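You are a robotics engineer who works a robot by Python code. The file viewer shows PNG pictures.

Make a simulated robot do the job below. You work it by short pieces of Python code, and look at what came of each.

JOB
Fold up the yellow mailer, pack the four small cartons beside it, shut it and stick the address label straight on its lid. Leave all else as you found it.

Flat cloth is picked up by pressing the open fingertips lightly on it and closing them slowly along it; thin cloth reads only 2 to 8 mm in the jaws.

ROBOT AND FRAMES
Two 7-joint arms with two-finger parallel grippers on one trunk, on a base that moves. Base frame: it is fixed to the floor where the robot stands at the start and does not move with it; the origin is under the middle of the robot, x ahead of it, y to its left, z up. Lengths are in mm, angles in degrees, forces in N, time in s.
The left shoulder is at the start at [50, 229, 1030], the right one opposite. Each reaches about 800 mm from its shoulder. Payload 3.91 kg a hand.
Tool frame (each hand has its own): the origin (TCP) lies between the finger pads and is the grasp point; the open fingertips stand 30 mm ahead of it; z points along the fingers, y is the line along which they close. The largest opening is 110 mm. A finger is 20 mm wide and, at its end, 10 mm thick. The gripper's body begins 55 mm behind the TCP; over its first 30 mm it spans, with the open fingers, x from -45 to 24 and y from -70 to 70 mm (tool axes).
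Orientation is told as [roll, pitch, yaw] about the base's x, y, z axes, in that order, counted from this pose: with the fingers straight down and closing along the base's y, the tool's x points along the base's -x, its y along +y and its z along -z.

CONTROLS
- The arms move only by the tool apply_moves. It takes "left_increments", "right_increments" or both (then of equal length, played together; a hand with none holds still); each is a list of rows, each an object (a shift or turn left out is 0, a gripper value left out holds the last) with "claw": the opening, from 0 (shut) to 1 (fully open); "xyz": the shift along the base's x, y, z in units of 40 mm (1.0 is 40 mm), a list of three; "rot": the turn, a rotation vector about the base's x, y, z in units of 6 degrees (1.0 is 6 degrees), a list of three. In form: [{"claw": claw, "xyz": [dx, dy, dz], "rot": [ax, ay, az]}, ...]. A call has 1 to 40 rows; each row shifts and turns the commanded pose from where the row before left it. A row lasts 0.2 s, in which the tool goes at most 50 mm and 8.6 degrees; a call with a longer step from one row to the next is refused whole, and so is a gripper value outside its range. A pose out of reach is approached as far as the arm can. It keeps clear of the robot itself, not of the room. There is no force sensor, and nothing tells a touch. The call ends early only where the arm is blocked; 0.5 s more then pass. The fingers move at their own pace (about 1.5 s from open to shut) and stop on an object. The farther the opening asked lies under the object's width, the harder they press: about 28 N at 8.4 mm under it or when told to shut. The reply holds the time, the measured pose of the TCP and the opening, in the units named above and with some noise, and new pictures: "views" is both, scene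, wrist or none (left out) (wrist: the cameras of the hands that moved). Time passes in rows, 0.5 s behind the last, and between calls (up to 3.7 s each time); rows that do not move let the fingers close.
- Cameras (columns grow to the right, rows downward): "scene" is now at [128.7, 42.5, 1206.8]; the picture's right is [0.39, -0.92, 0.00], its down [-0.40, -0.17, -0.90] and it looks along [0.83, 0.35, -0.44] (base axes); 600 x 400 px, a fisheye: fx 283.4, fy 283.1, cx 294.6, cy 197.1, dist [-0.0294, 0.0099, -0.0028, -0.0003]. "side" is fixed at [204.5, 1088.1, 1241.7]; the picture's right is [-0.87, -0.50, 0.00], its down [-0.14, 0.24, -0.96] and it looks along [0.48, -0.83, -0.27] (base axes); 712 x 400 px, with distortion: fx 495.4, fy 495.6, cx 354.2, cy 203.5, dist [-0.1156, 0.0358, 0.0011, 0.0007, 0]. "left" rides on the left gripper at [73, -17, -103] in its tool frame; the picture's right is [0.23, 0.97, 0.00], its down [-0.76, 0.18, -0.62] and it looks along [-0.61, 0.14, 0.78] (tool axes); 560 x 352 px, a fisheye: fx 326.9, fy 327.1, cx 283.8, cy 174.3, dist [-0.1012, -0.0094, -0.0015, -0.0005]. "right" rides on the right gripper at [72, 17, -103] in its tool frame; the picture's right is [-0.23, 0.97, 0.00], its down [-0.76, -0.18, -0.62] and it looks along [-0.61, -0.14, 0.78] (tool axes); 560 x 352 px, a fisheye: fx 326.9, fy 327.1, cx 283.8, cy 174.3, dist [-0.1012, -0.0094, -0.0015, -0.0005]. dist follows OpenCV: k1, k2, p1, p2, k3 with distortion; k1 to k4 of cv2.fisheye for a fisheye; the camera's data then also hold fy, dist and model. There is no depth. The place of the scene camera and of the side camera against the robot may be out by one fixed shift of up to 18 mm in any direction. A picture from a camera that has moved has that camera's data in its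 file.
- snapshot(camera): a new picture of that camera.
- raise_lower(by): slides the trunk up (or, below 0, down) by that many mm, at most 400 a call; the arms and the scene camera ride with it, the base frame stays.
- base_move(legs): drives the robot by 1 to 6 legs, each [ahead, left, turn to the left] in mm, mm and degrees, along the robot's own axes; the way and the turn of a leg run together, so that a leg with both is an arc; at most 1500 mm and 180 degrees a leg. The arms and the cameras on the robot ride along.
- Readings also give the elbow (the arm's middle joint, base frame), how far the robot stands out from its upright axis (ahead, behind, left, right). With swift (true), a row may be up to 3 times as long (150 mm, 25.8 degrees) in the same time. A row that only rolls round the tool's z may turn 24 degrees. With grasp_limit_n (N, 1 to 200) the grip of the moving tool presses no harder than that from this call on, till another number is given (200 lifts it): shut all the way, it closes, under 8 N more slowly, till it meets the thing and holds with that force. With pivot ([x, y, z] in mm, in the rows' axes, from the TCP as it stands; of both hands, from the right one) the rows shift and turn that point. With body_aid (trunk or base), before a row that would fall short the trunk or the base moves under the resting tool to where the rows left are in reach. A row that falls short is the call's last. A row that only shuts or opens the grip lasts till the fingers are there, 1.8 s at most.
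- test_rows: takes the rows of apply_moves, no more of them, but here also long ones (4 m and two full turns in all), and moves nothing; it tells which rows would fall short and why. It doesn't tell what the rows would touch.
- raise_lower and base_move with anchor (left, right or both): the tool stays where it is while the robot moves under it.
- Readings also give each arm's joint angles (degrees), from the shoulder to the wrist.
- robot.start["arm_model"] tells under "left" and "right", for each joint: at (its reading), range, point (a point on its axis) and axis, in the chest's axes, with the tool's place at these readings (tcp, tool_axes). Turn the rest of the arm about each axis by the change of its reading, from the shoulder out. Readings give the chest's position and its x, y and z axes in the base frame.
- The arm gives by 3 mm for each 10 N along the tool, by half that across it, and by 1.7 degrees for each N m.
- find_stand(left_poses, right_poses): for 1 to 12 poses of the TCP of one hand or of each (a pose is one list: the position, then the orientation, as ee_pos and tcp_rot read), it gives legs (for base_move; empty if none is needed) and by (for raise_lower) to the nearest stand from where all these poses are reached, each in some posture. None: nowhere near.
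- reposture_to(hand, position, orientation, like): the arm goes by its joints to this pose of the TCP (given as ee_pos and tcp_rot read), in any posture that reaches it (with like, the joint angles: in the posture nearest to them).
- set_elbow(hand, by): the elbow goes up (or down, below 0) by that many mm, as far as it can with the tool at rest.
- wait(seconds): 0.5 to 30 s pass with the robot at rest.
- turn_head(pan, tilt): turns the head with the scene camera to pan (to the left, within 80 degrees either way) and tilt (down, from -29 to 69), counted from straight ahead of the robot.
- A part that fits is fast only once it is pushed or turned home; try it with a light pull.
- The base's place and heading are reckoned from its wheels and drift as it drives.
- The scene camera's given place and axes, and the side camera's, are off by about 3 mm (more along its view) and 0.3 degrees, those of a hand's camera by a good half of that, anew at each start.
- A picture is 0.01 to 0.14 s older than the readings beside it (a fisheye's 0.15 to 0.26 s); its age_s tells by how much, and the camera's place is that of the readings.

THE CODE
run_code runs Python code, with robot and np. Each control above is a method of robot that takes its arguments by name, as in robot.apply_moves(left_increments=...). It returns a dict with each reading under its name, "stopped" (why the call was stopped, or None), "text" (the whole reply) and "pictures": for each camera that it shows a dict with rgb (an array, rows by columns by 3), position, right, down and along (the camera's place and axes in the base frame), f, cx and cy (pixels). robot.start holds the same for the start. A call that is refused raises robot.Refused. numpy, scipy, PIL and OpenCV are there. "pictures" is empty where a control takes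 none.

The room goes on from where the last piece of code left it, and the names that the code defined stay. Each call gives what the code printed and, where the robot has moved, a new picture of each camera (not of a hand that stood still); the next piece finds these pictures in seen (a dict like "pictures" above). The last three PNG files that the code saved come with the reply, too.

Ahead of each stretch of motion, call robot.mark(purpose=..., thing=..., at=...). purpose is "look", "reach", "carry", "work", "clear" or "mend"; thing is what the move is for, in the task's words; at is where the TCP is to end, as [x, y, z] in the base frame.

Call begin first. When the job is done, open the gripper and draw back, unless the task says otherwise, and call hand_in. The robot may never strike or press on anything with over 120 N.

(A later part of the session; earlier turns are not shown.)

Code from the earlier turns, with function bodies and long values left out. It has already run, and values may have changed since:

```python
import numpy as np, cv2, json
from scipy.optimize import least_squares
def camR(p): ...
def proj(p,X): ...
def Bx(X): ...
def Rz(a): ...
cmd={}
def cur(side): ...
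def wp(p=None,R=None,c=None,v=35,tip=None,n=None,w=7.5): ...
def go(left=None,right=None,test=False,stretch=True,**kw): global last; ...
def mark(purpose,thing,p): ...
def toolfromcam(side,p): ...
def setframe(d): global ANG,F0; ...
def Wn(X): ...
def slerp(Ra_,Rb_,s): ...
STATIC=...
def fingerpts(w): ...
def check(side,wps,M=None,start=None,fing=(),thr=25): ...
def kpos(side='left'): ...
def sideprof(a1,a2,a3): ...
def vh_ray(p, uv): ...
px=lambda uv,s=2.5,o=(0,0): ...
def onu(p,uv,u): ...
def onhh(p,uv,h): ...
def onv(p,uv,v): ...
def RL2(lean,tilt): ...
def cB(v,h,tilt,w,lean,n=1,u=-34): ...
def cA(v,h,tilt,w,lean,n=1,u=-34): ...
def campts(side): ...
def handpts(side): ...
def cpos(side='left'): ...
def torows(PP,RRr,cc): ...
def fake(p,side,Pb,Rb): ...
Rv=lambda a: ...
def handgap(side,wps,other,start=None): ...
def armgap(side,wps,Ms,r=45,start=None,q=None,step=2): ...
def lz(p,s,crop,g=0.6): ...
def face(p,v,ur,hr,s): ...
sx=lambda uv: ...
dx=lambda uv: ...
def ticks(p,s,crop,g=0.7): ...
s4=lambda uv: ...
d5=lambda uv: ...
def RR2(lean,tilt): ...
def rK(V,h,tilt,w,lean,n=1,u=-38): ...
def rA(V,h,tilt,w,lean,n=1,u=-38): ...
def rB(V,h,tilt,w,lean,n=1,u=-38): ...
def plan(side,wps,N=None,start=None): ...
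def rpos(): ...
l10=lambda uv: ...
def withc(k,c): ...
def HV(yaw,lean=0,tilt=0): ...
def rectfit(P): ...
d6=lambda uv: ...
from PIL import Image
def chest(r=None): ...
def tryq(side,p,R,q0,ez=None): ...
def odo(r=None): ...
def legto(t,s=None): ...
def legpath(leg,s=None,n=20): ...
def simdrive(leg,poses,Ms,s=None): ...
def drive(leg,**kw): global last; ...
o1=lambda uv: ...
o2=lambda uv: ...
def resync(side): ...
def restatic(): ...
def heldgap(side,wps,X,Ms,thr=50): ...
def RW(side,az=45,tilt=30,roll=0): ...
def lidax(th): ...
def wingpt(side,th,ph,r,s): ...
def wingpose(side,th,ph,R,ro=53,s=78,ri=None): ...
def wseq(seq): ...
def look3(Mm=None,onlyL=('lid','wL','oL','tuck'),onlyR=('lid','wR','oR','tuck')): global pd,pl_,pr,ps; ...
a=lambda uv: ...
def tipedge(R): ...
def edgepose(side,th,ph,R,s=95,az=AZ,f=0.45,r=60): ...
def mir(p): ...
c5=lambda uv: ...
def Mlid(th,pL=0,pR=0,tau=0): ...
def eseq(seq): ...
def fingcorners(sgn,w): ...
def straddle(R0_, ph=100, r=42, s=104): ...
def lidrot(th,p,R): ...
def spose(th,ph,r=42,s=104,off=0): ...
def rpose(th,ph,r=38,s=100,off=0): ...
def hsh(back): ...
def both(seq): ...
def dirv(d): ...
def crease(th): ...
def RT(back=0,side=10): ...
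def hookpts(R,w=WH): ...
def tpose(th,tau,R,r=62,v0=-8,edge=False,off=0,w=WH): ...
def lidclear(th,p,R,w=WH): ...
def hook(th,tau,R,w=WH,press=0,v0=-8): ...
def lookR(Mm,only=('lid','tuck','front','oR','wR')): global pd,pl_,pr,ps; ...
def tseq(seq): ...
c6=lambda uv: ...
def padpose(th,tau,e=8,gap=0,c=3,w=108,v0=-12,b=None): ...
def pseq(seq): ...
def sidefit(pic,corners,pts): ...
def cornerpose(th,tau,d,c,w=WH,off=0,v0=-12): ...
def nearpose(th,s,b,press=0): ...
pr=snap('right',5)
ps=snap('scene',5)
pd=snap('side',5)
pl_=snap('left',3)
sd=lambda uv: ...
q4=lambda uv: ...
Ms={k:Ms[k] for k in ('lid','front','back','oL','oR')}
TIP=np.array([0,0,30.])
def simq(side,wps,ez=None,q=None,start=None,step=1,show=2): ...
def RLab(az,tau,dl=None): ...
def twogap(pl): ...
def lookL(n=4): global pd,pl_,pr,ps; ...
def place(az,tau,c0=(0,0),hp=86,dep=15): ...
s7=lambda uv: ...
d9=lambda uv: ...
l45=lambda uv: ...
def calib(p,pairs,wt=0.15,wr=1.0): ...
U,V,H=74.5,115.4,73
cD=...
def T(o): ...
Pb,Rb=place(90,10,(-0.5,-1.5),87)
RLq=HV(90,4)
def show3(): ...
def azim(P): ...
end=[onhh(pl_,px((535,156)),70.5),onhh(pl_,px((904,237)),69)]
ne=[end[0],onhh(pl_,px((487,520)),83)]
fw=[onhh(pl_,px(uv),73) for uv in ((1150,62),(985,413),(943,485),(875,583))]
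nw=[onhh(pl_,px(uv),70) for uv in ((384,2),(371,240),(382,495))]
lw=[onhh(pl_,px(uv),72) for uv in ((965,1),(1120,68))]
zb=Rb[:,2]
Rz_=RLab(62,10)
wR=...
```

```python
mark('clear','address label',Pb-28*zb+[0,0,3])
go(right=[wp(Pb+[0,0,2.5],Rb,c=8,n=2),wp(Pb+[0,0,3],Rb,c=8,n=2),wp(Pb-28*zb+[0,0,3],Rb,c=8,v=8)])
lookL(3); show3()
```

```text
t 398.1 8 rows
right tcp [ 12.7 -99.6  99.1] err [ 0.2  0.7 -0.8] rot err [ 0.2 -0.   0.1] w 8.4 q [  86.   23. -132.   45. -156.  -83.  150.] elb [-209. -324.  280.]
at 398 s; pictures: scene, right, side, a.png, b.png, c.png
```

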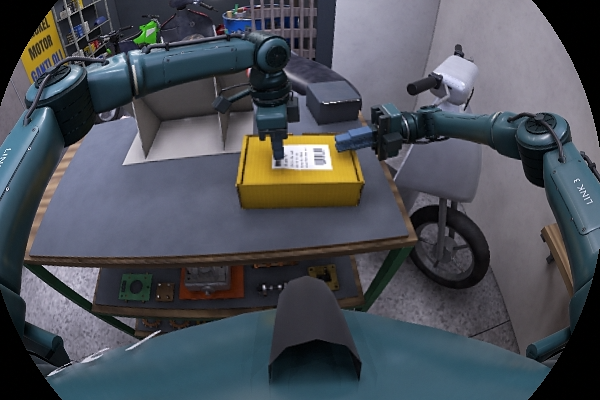

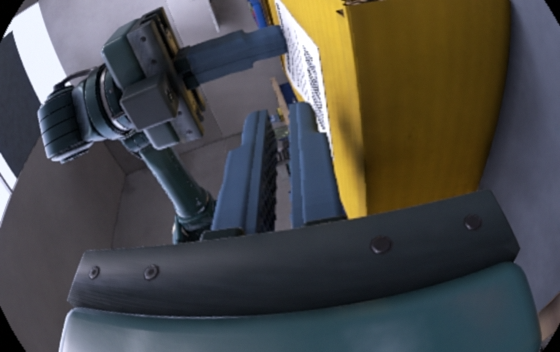

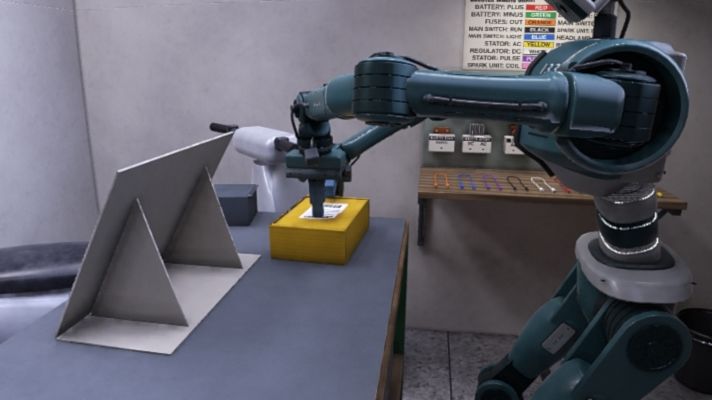

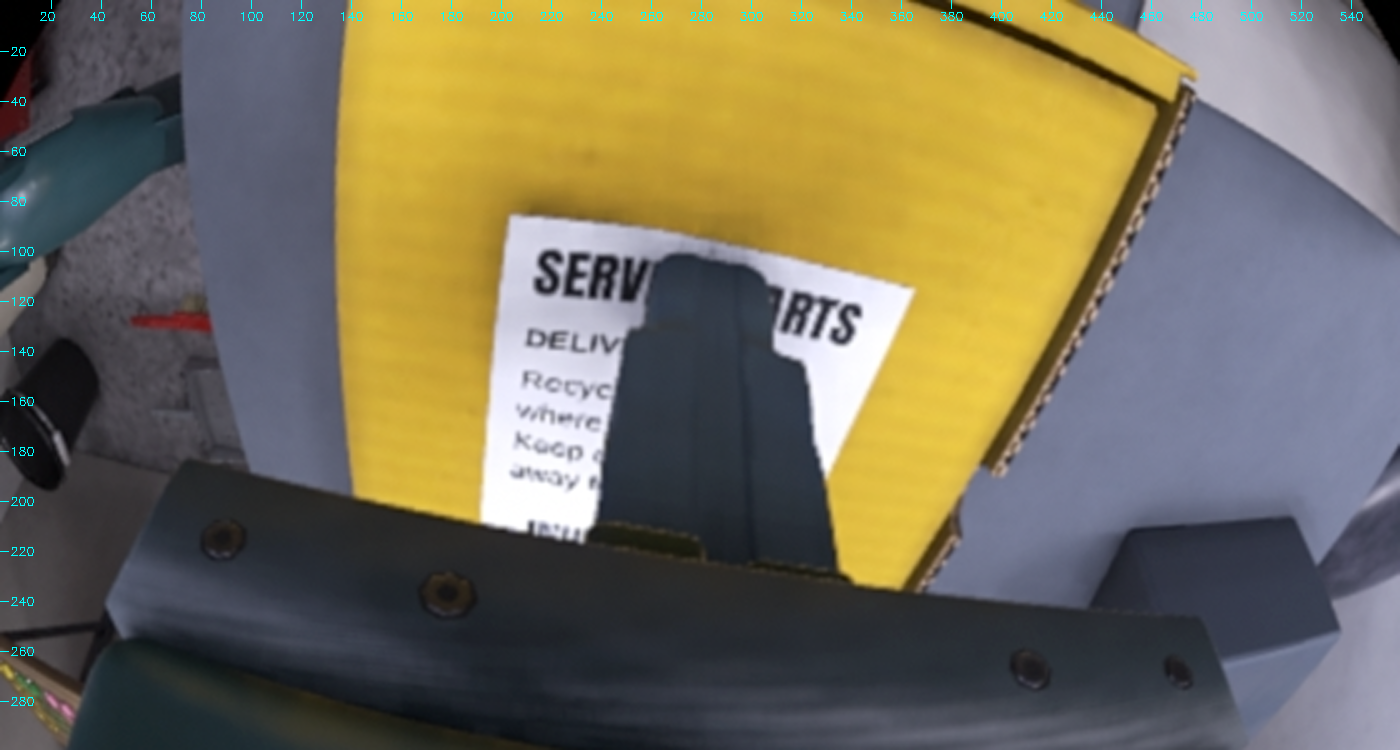

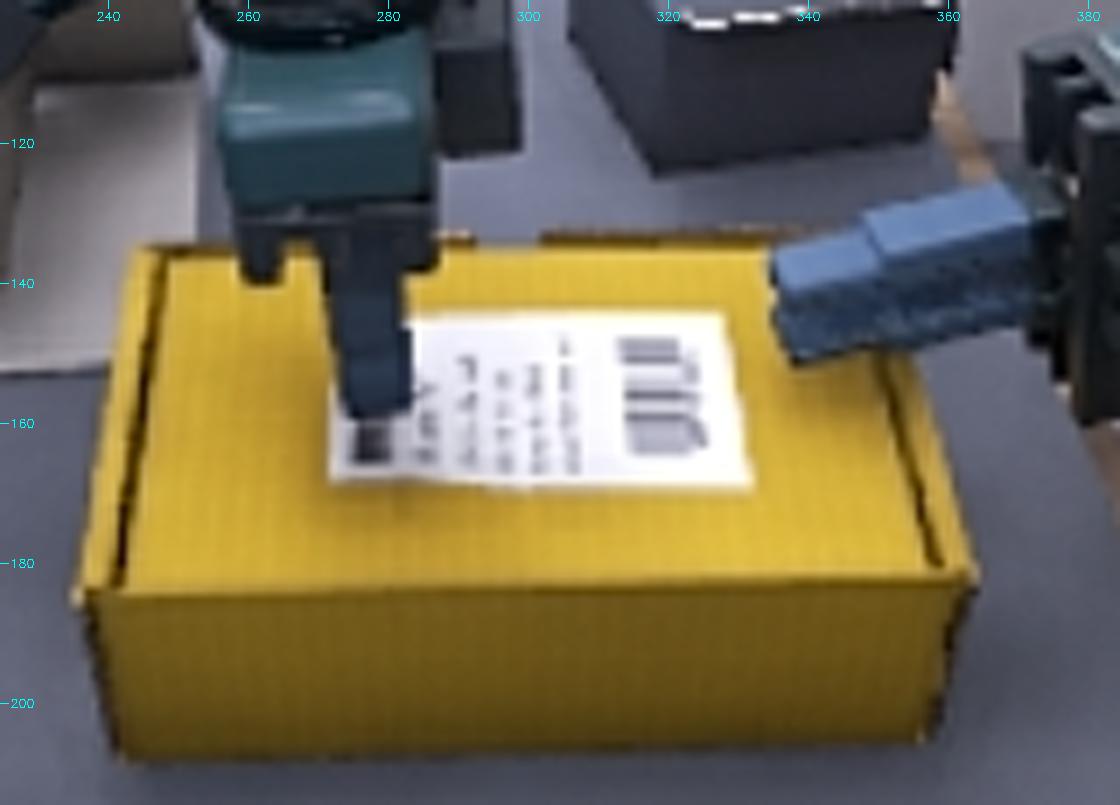

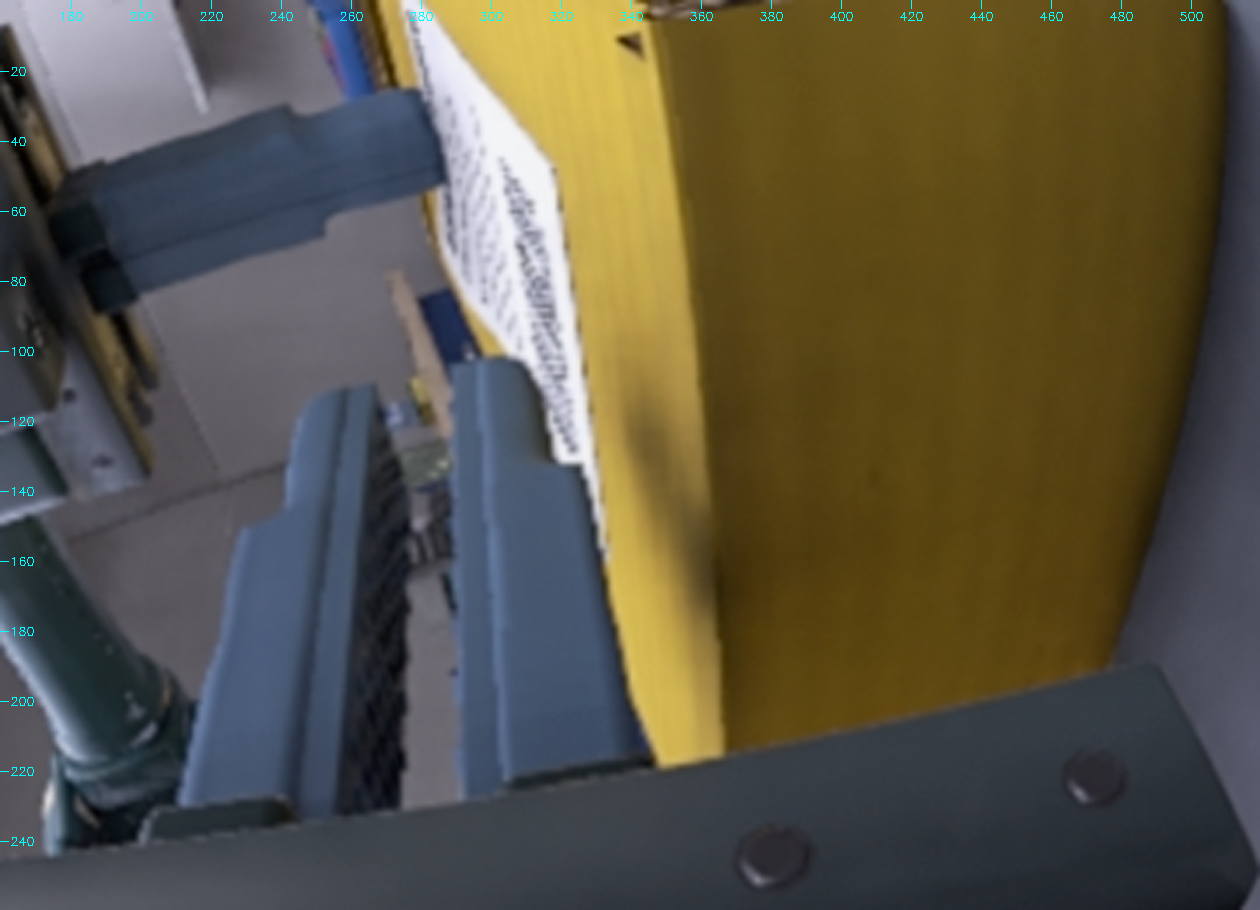

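```python
lab0=ps
wR=[wp((-10,-135,120),slerp(Rb,Rz_,.4),c=30,v=25),wp((-45,-175,145),Rz_,c=60,v=25),wp((-46,-176,145),Rz_,c=60,n=1)]
wL=[wp((0,12,65),RLq,tip=TIP,v=5)]
check('right',wR,Ms,fing=Ms.keys(),thr=40)
mark('work','address label',(0,14,95))
go(left=wL,right=wR)
lookL(3); show3()
```

```text
right 6 rows {'bar': (33.3, 1), 'f:lid': (8.4, 0), 'f:oR': (8.1, 0), 'hmin': (39.7, 0), 'f:hmin': (78.5, 0)}
t 399.8 6 rows
left tcp [  0.6  17.2 101.1] err [0.6 3.2 6.2] rot err [0.6 0.3 0.3] w 0.1 q [  93.    9. -101.   66.   99.  -79.  -32.] elb [-170.  271.  329.]
right tcp [ -45.6 -175.7  144. ] err [ 0.4  0.3 -1. ] rot err [ 0.1 -0.1  0.4] w 59.7 q [ 103.   57. -135.   94. -151.  -45.  142.] elb [-323. -462.  345.]
at 400 s; pictures: scene, right, left, side, a.png, b.png, c.png
```

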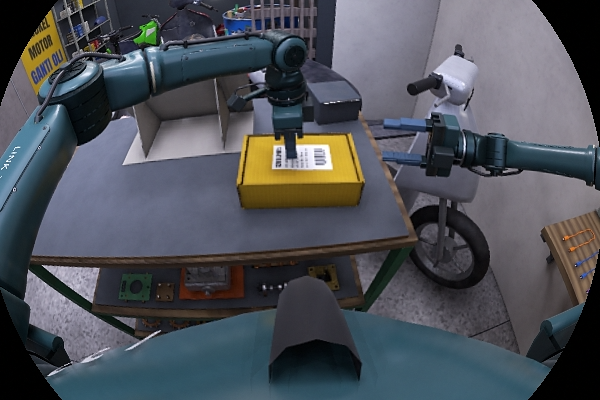

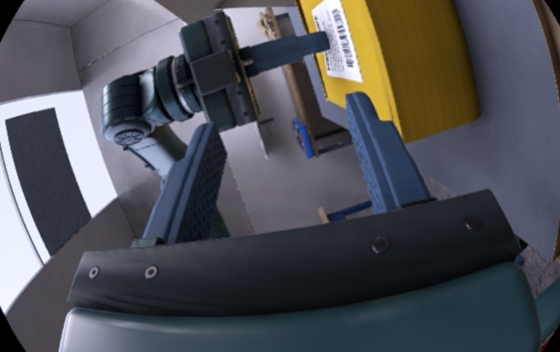

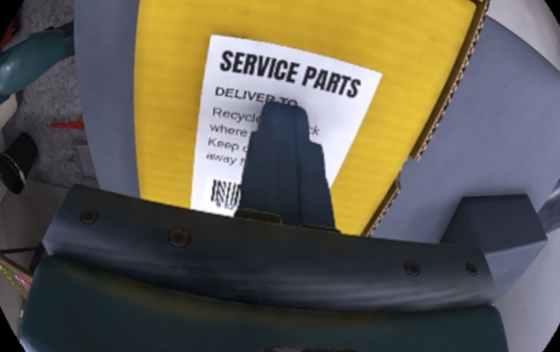

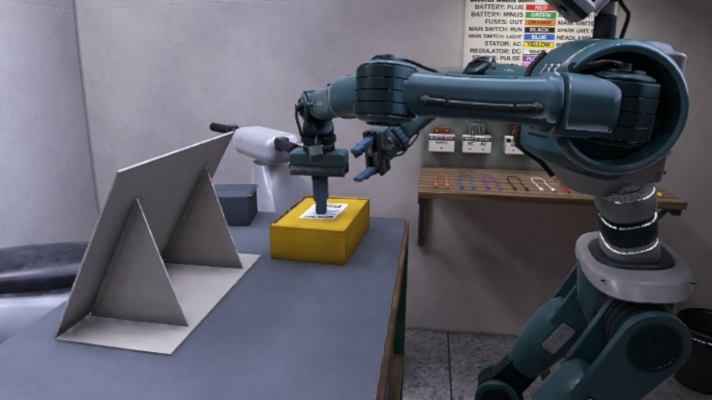

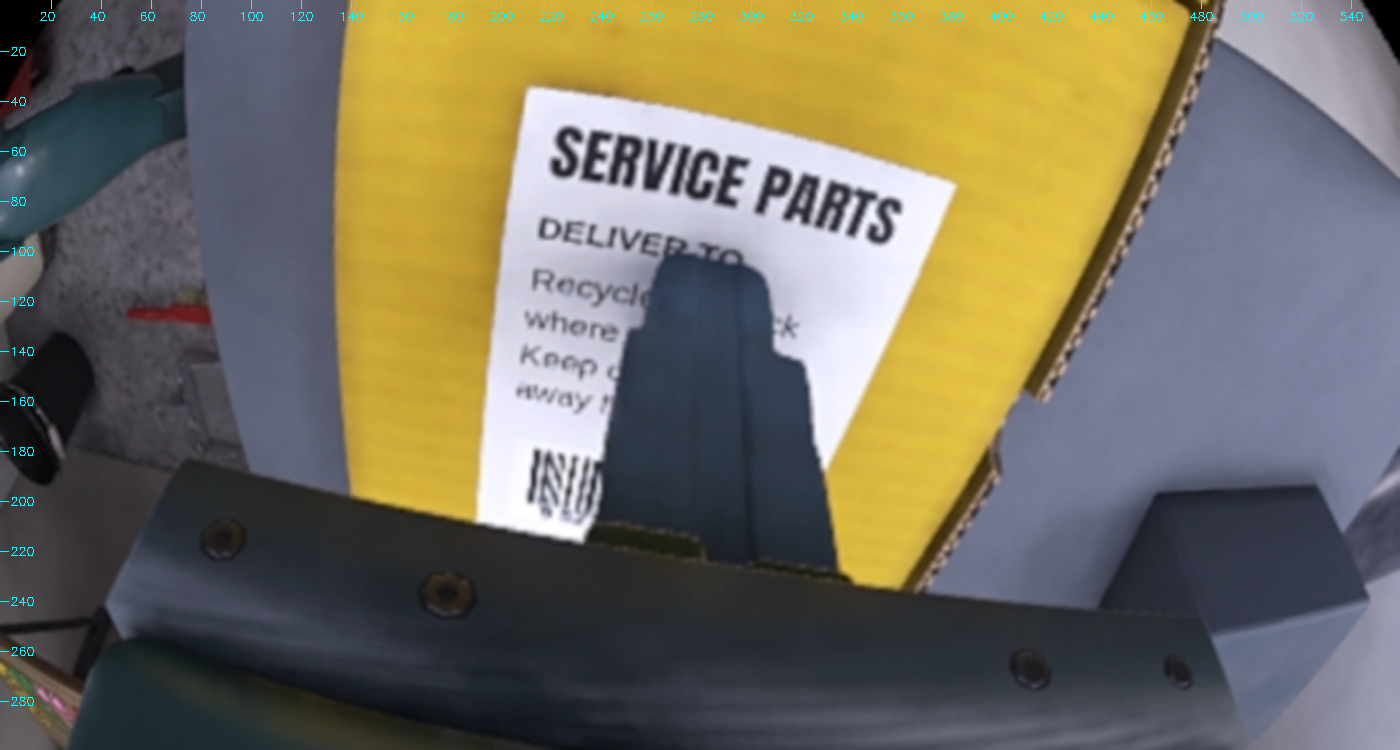

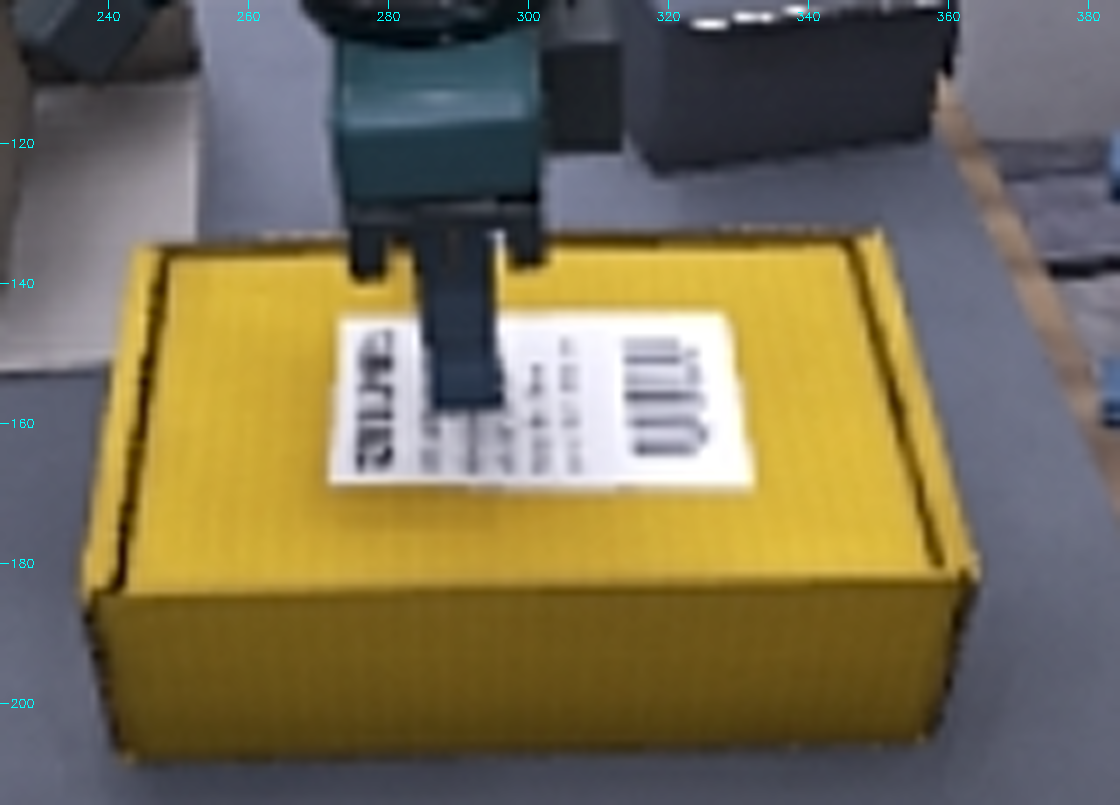

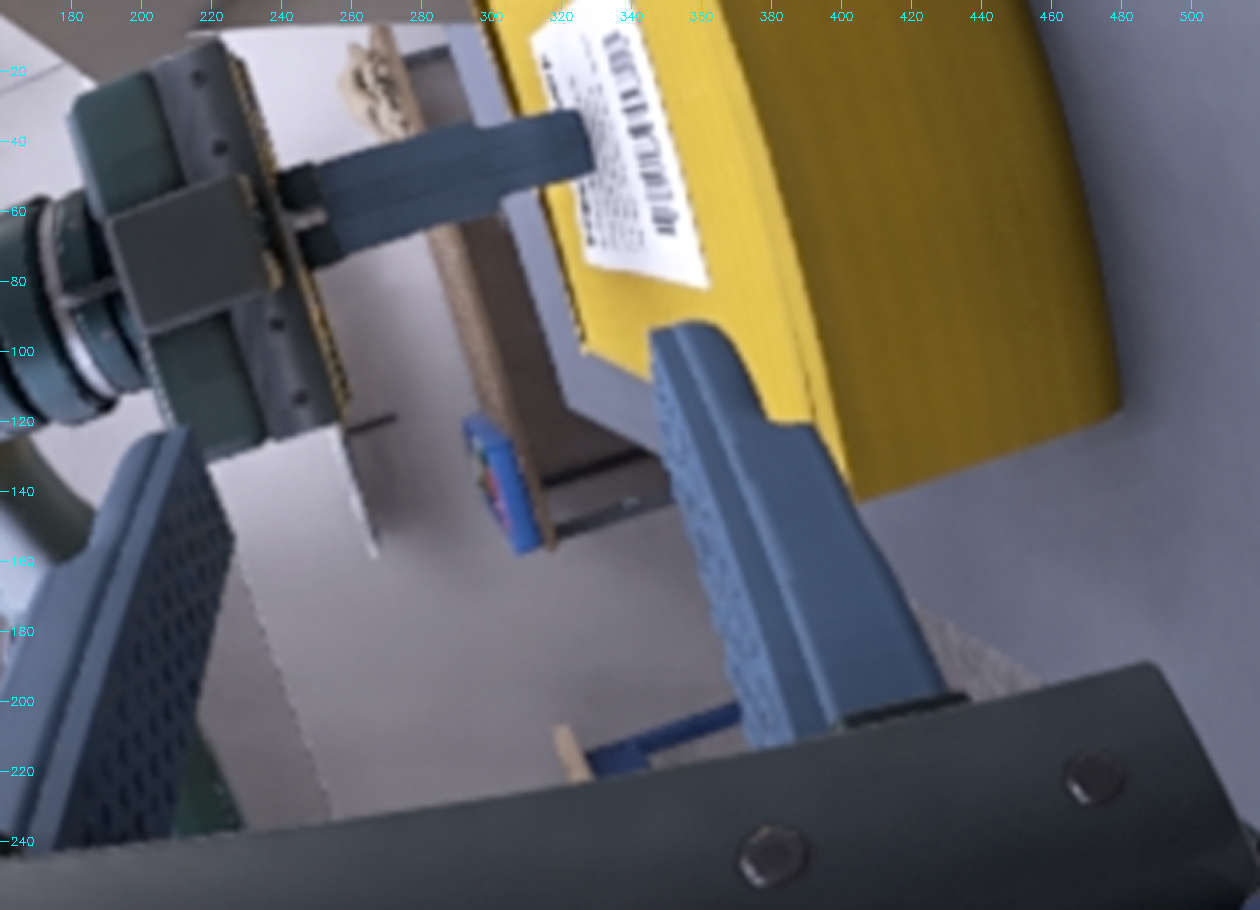

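```python
RL0=HV(90,0)
wL=[wp((0,-50,65.3),HV(90,2),tip=TIP,v=13),wp((-27,-50,65.7),RL0,tip=TIP,v=10),wp((-27,42,65.7),HV(90,-1),tip=TIP,v=13)]
check('left',wL,Ms,thr=40); handgap('left',wL,Bx(cmd['right'][0]+np.concatenate([handpts('right'),fingerpts(60)])@cmd['right'][1].T))
go(left=wL,test=True)
mark('work','address label',(-27,42,96))
go(left=wL)
lookL(3); show3()
```

```text
left 15 rows {'hmin': (148.1, 0), 'f:hmin': (64.3, 0)}
gap to other hand 41.5 7
15 rows; every row is in reach
t 403.1 15 rows
left tcp [-27.1  39.8  99.5] err [-0.1 -1.7  3.8] rot err [-0.6  0.6  0. ] w 0.1 q [  95.   13. -103.   77.   98.  -80.  -26.] elb [-173.  294.  340.]
at 403 s; pictures: scene, left, side, a.png, b.png, c.png
```

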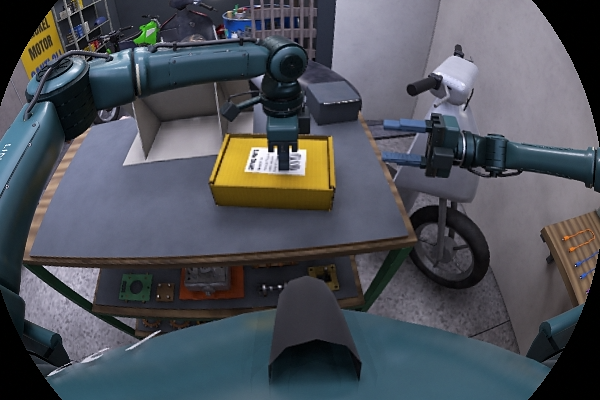

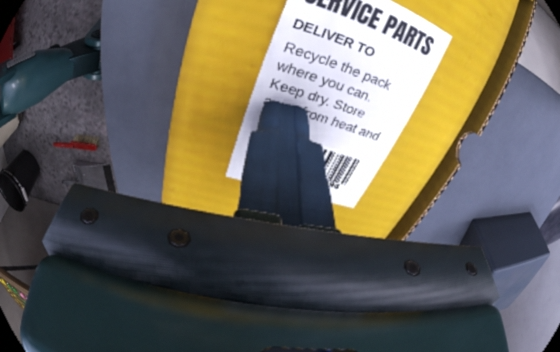

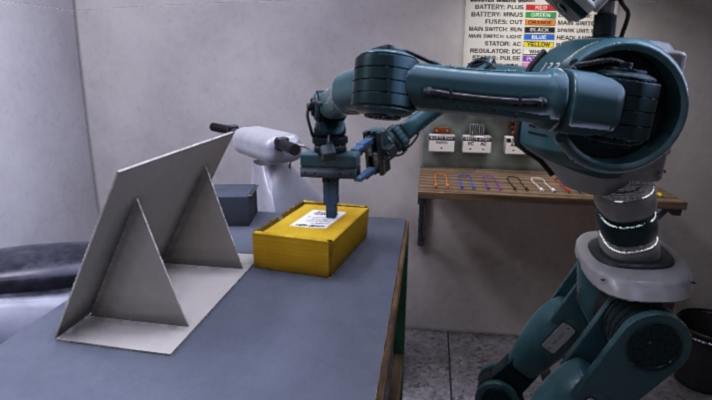

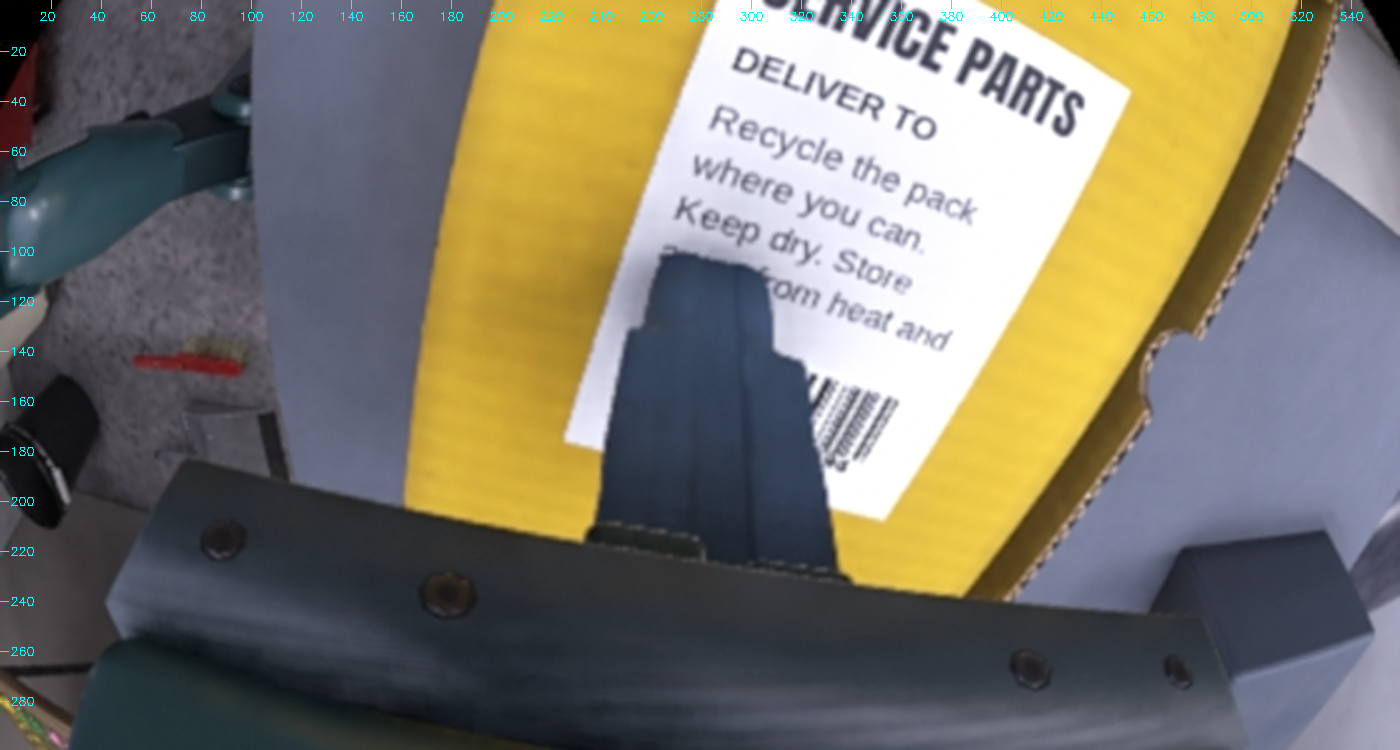

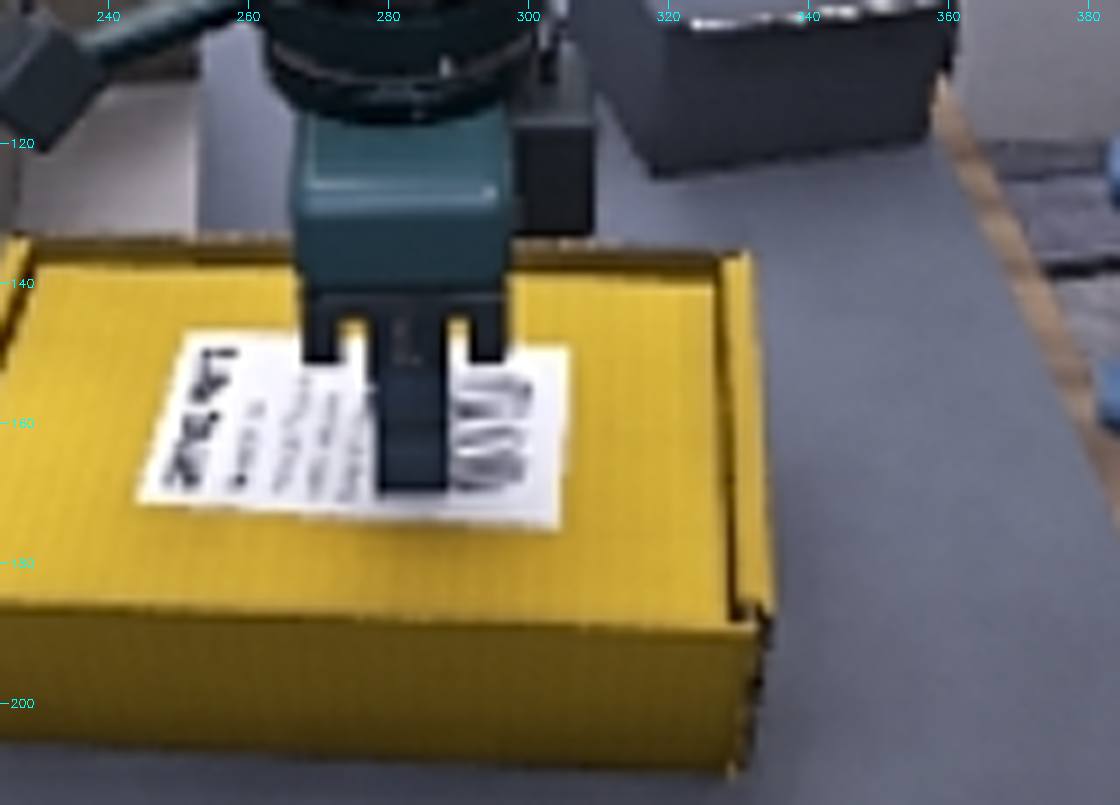

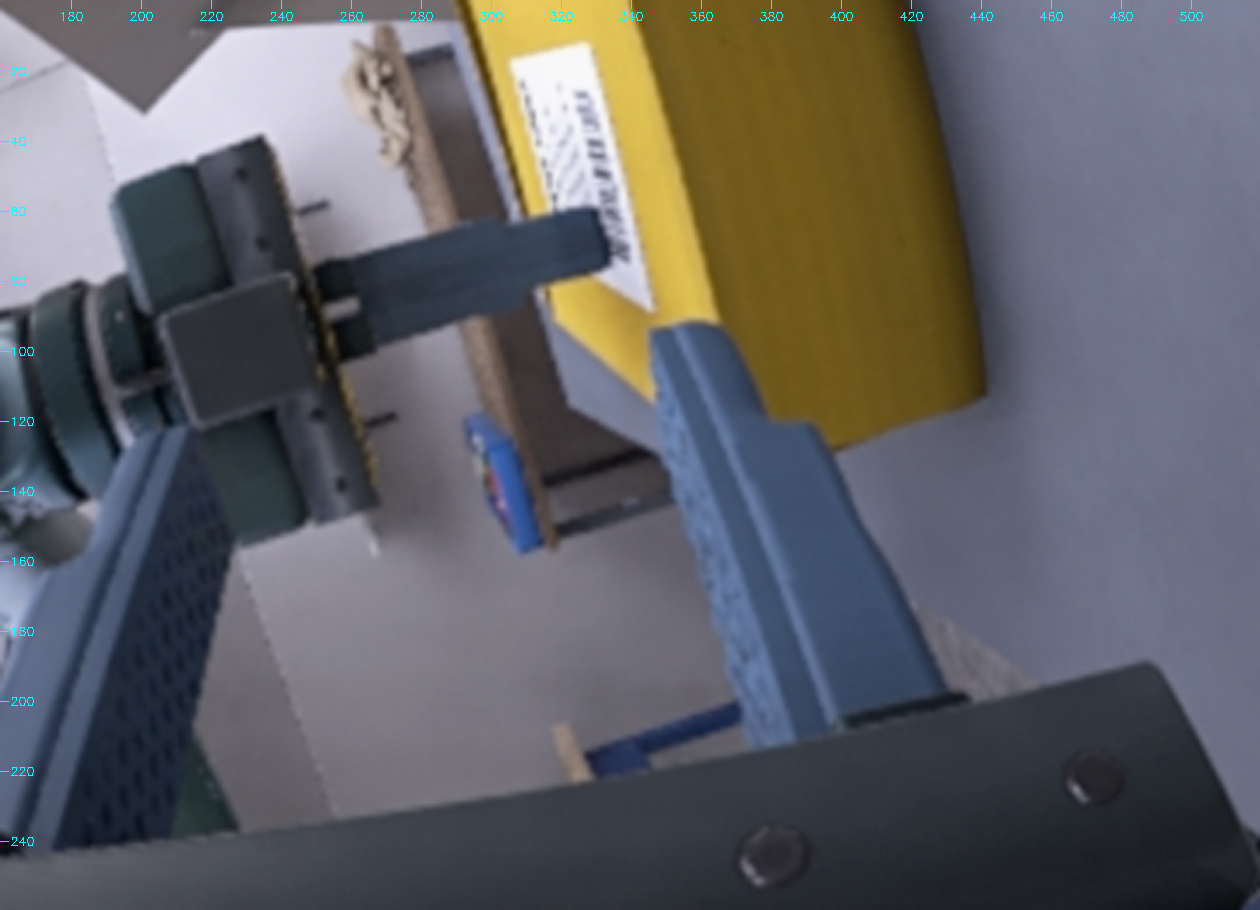

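```python
lookL(5); psB,pdB,plB,prB=ps,pd,pl_,pr
Image.fromarray(ticks(ps,8,(195,115,350,220),0.9)).save('a.png')
Image.fromarray(ticks(pd,9,(235,185,385,290))).save('b.png')
Image.fromarray(ticks(pr,5,(280,0,480,160),0.8)).save('c.png')
```

```text
at 403 s; pictures: a.png, b.png, c.png
```

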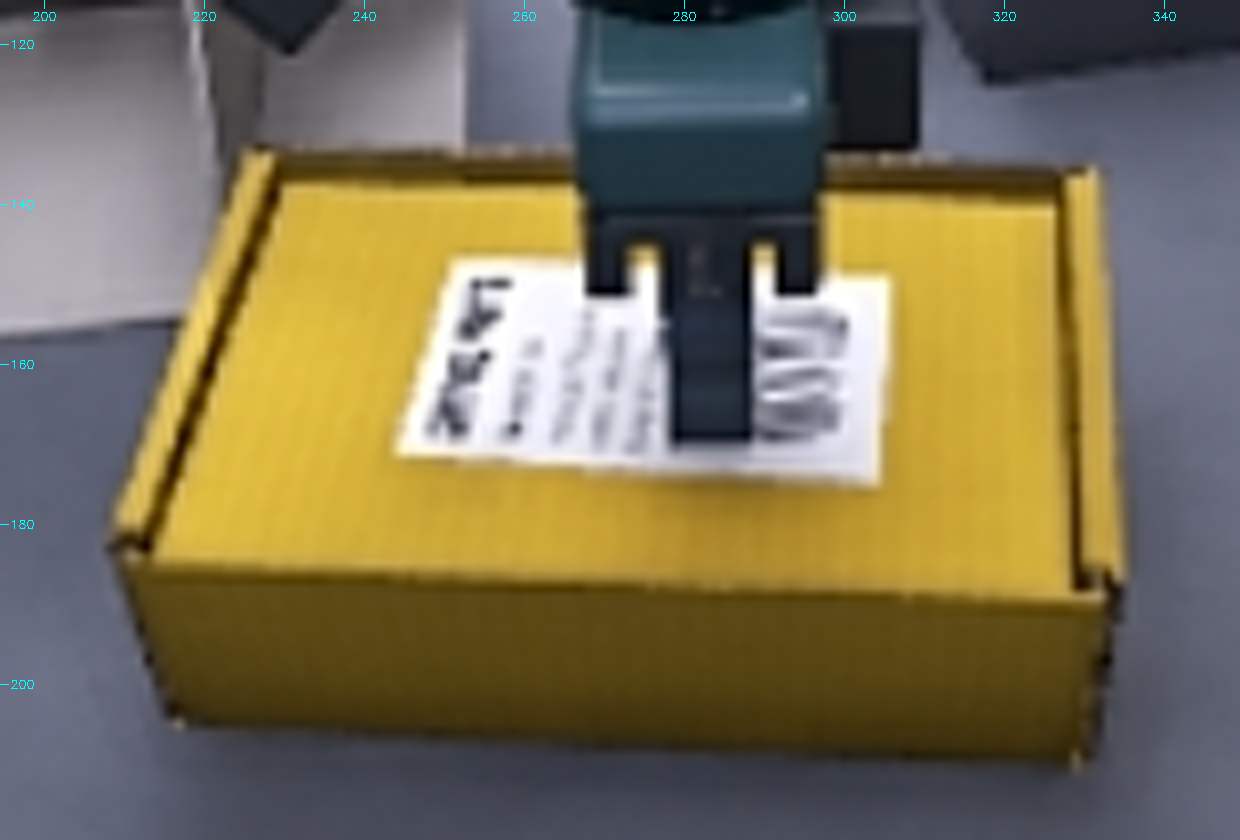

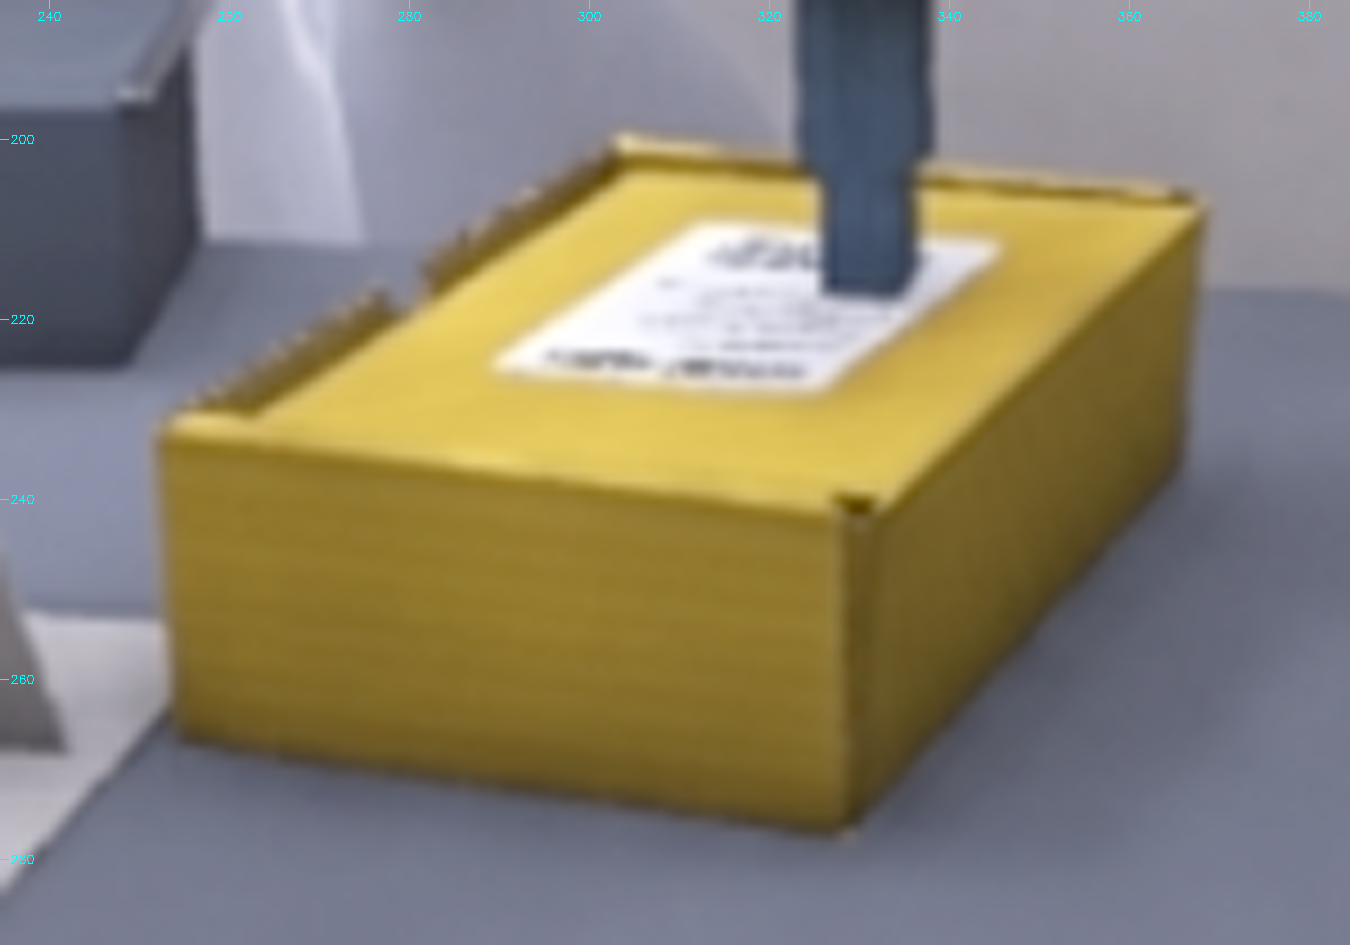

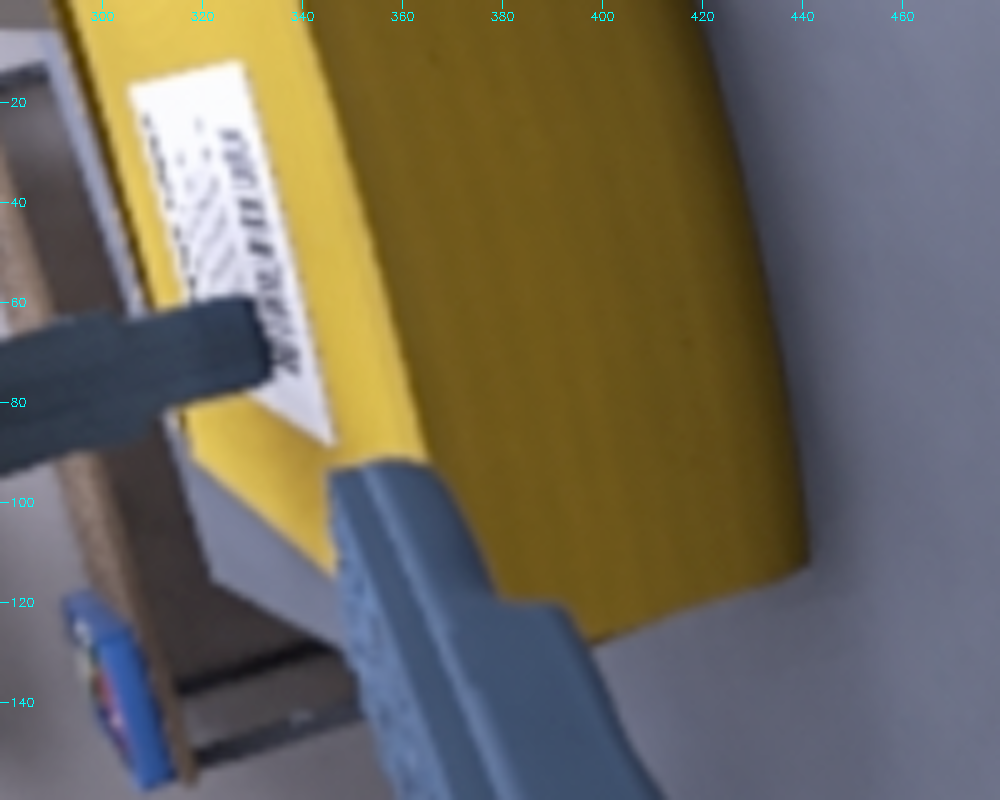

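```python
def applycal(p,c,p0):
    q=dict(p); q['position']=p['position']+(c['position']-p0['position']); Rr=camR(c).T@camR(p0)
    for k in ('right','down','along'): q[k]=Rr@np.array(p[k])
    return q
# calibrate on the pictures just before the slide (box at the frame's origin)
cS0=calib(lab0,[((U,V,H),s7((131,243))),((-U,V,H),s7((73,595))),((-U,-V,H),s7((980,573))),((-U,V,1),s7((120,762))),((-U,-V,1),s7((930,742))),((U,-V,H),s7((882,230)))],0.03,0.5)
cS=applycal(ps,cS0,lab0); print(np.round(ps['position']-lab0['position'],1))
s8=lambda uv:px(uv,8,(195,115)); d9=lambda uv:px(uv,9,(235,185))
obs=[(cS,(U,V,H),s8((243,150))),(cS,(-U,V,H),s8((108,541))),(cS,(-U,-V,H),s8((1127,581))),(cS,(U,-V,H),s8((1099,167))),(cS,(-U,V,1),s8((172,728))),(cS,(-U,-V,1),s8((1083,770))),
     (cD,(U,V,H),d9((157,432))),(cD,(-U,V,H),d9((840,517))),(cD,(U,V,1),d9((178,740))),(cD,(-U,V,1),d9((850,838))),(cD,(U,-V,H),d9((615,132)))]
def boxfit(obs):
    f=lambda x:np.concatenate([proj(c,Wn(Rz(x[2])@np.array(X,float)+[x[0],x[1],0]))[0]-uv for c,X,uv in obs])
    s=least_squares(f,[0,0,0]); print(np.round(s.x,1),np.round(s.fun,1)); return s.x
x=boxfit(obs)
Lcur=cur('left'); setframe(x); SB={k:Bx(v) for k,v in STATIC.items()}
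print('L',cur('left')[0],'R',cur('right')[0])
print('lid near edge S',[onhh(cS,s8(uv),70) for uv in ((150,564),(1075,597))],'D',onv(cD,d9((882,520)),112))
print('lid far edge',[onhh(cS,s8(uv),68) for uv in ((283,183),(1057,205))])
print('label',[onhh(cS,s8(uv),70) for uv in ((395,456),(881,486),(891,278),(452,258))])
print('label L',[onhh(pl_,px(uv),69) for uv in ((1131,92),(885,521),(564,440))],'far wall',[onhh(pl_,px(uv),73) for uv in ((1335,5),(1200,335),(1148,415),(1012,597))],'lid far',[onhh(pl_,px(uv),68) for uv in ((1292,5),(1160,335),(965,595))],'near',[onhh(pl_,px(uv),70) for uv in ((488,2),(432,270),(405,505))])
print('plate',[onhh(cD,d9(uv),4) for uv in ((168,712),(2,890))],[onhh(cS,s8(uv),4) for uv in ((178,322),(2,340))])
```

```text
[  4.7  -0.  -15.8   0.2  -0.1   0.1] [ 0.4 -0.4  0.5 -0.3 -0.5 -0.1 -0.3  0.7  0.2  0.6 -0.4 -0.5]
[0.6 0.2 1.6]
[ 3.5 50.2 -5.3] [ 0.6 -1.5 -1.  -1.9 -2.  -1.8 -1.1 -1.  -0.9 -0.9 -0.3 -0.5  2.1 -2.   1.  -2.5  1.9 -0.4  0.4 -0.7  1.  -0.3]
L [-29.5 -11.5  95.7] R [ -28.5 -229.8  145. ]
lid near edge S [array([-83.1, 101.3,  70. ]), array([ -81.3, -107.6,   70. ])] D [-80.2 112.   67.2]
lid far edge [array([ 60.5, 102.6,  68. ]), array([  59.9, -106.4,   68. ])]
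label [array([-46.,  50.,  70.]), array([-49.9, -63.8,  70. ]), array([ 24.1, -63.6,  70. ]), array([26.8, 49. , 70. ])]
label L [array([29.9, 57.5, 69. ]), array([ 28. , -55.7,  69. ]), array([-47.8, -56.2,  69. ])] far wall [array([ 71.4, 114.9,  73. ]), array([73. , 19.3, 73. ]), array([72.6, -4.1, 73. ]), array([ 72.6, -67.4,  73. ])] lid far [array([ 61.7, 104.2,  68. ]), array([66.6, 13.2, 68. ]), array([ 62.8, -74.9,  68. ])] near [array([-83.,  31.,  70.]), array([-82. , -23.2,  70. ]), array([-81.7, -88.1,  70. ])]
plate [array([ 82.7, 112. ,   4. ]), array([ 70. , 200.6,   4. ])] [array([ 74.4, 149.5,   4. ]), array([ 65.7, 204.9,   4. ])]
at 403 s; pictures: none, as the robot has not moved
```

```python
setframe([-1,5.5,0]); SB={k:Bx(v) for k,v in STATIC.items()}
cL_,RL_=cur('left'); print(cL_,RL_)
RD=HV(92,0)
wL=[wp(cL_+[0,0,10],RL_,v=6),wp((-30,15,82),RD,tip=TIP,v=20),wp((-33,42,80),RD,tip=TIP,v=15),wp((-33,43,79.5),RD,tip=TIP,n=1)]
check('left',wL,Ms,thr=60); armgap('left',wL,Ms)
mark('mend','address label',(-33,43,110))
go(left=wL)
lookL(5)
def show4():
    Image.fromarray(ticks(ps,8,(195,115,350,220),0.9)).save('a.png')
    Image.fromarray(ticks(pd,9,(235,185,385,290))).save('b.png')
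    Image.fromarray(ticks(pl_,2.5,(0,0,560,300),0.9)).save('c.png')
show4()
```

```text
[-28.5 -17.   95.7] [[-0.1  1.  -0. ]
 [ 1.   0.1  0. ]
 [ 0.  -0.  -1. ]]
left 7 rows {'hmin': (150.2, 0), 'f:hmin': (65.5, 0)}
forearm {} q end [  97.   24. -104.   84.   97.  -80.  -32.]
t 404.7 7 rows
left tcp [-32.9  42.1 110.4] err [ 0.1 -0.9  0.9] rot err [-0.   0.4  0.2] w 0.1 q [  97.   24. -104.   84.   98.  -80.  -33.] elb [-215.  275.  348.]
at 405 s; pictures: scene, left, side, a.png, b.png, c.png
```

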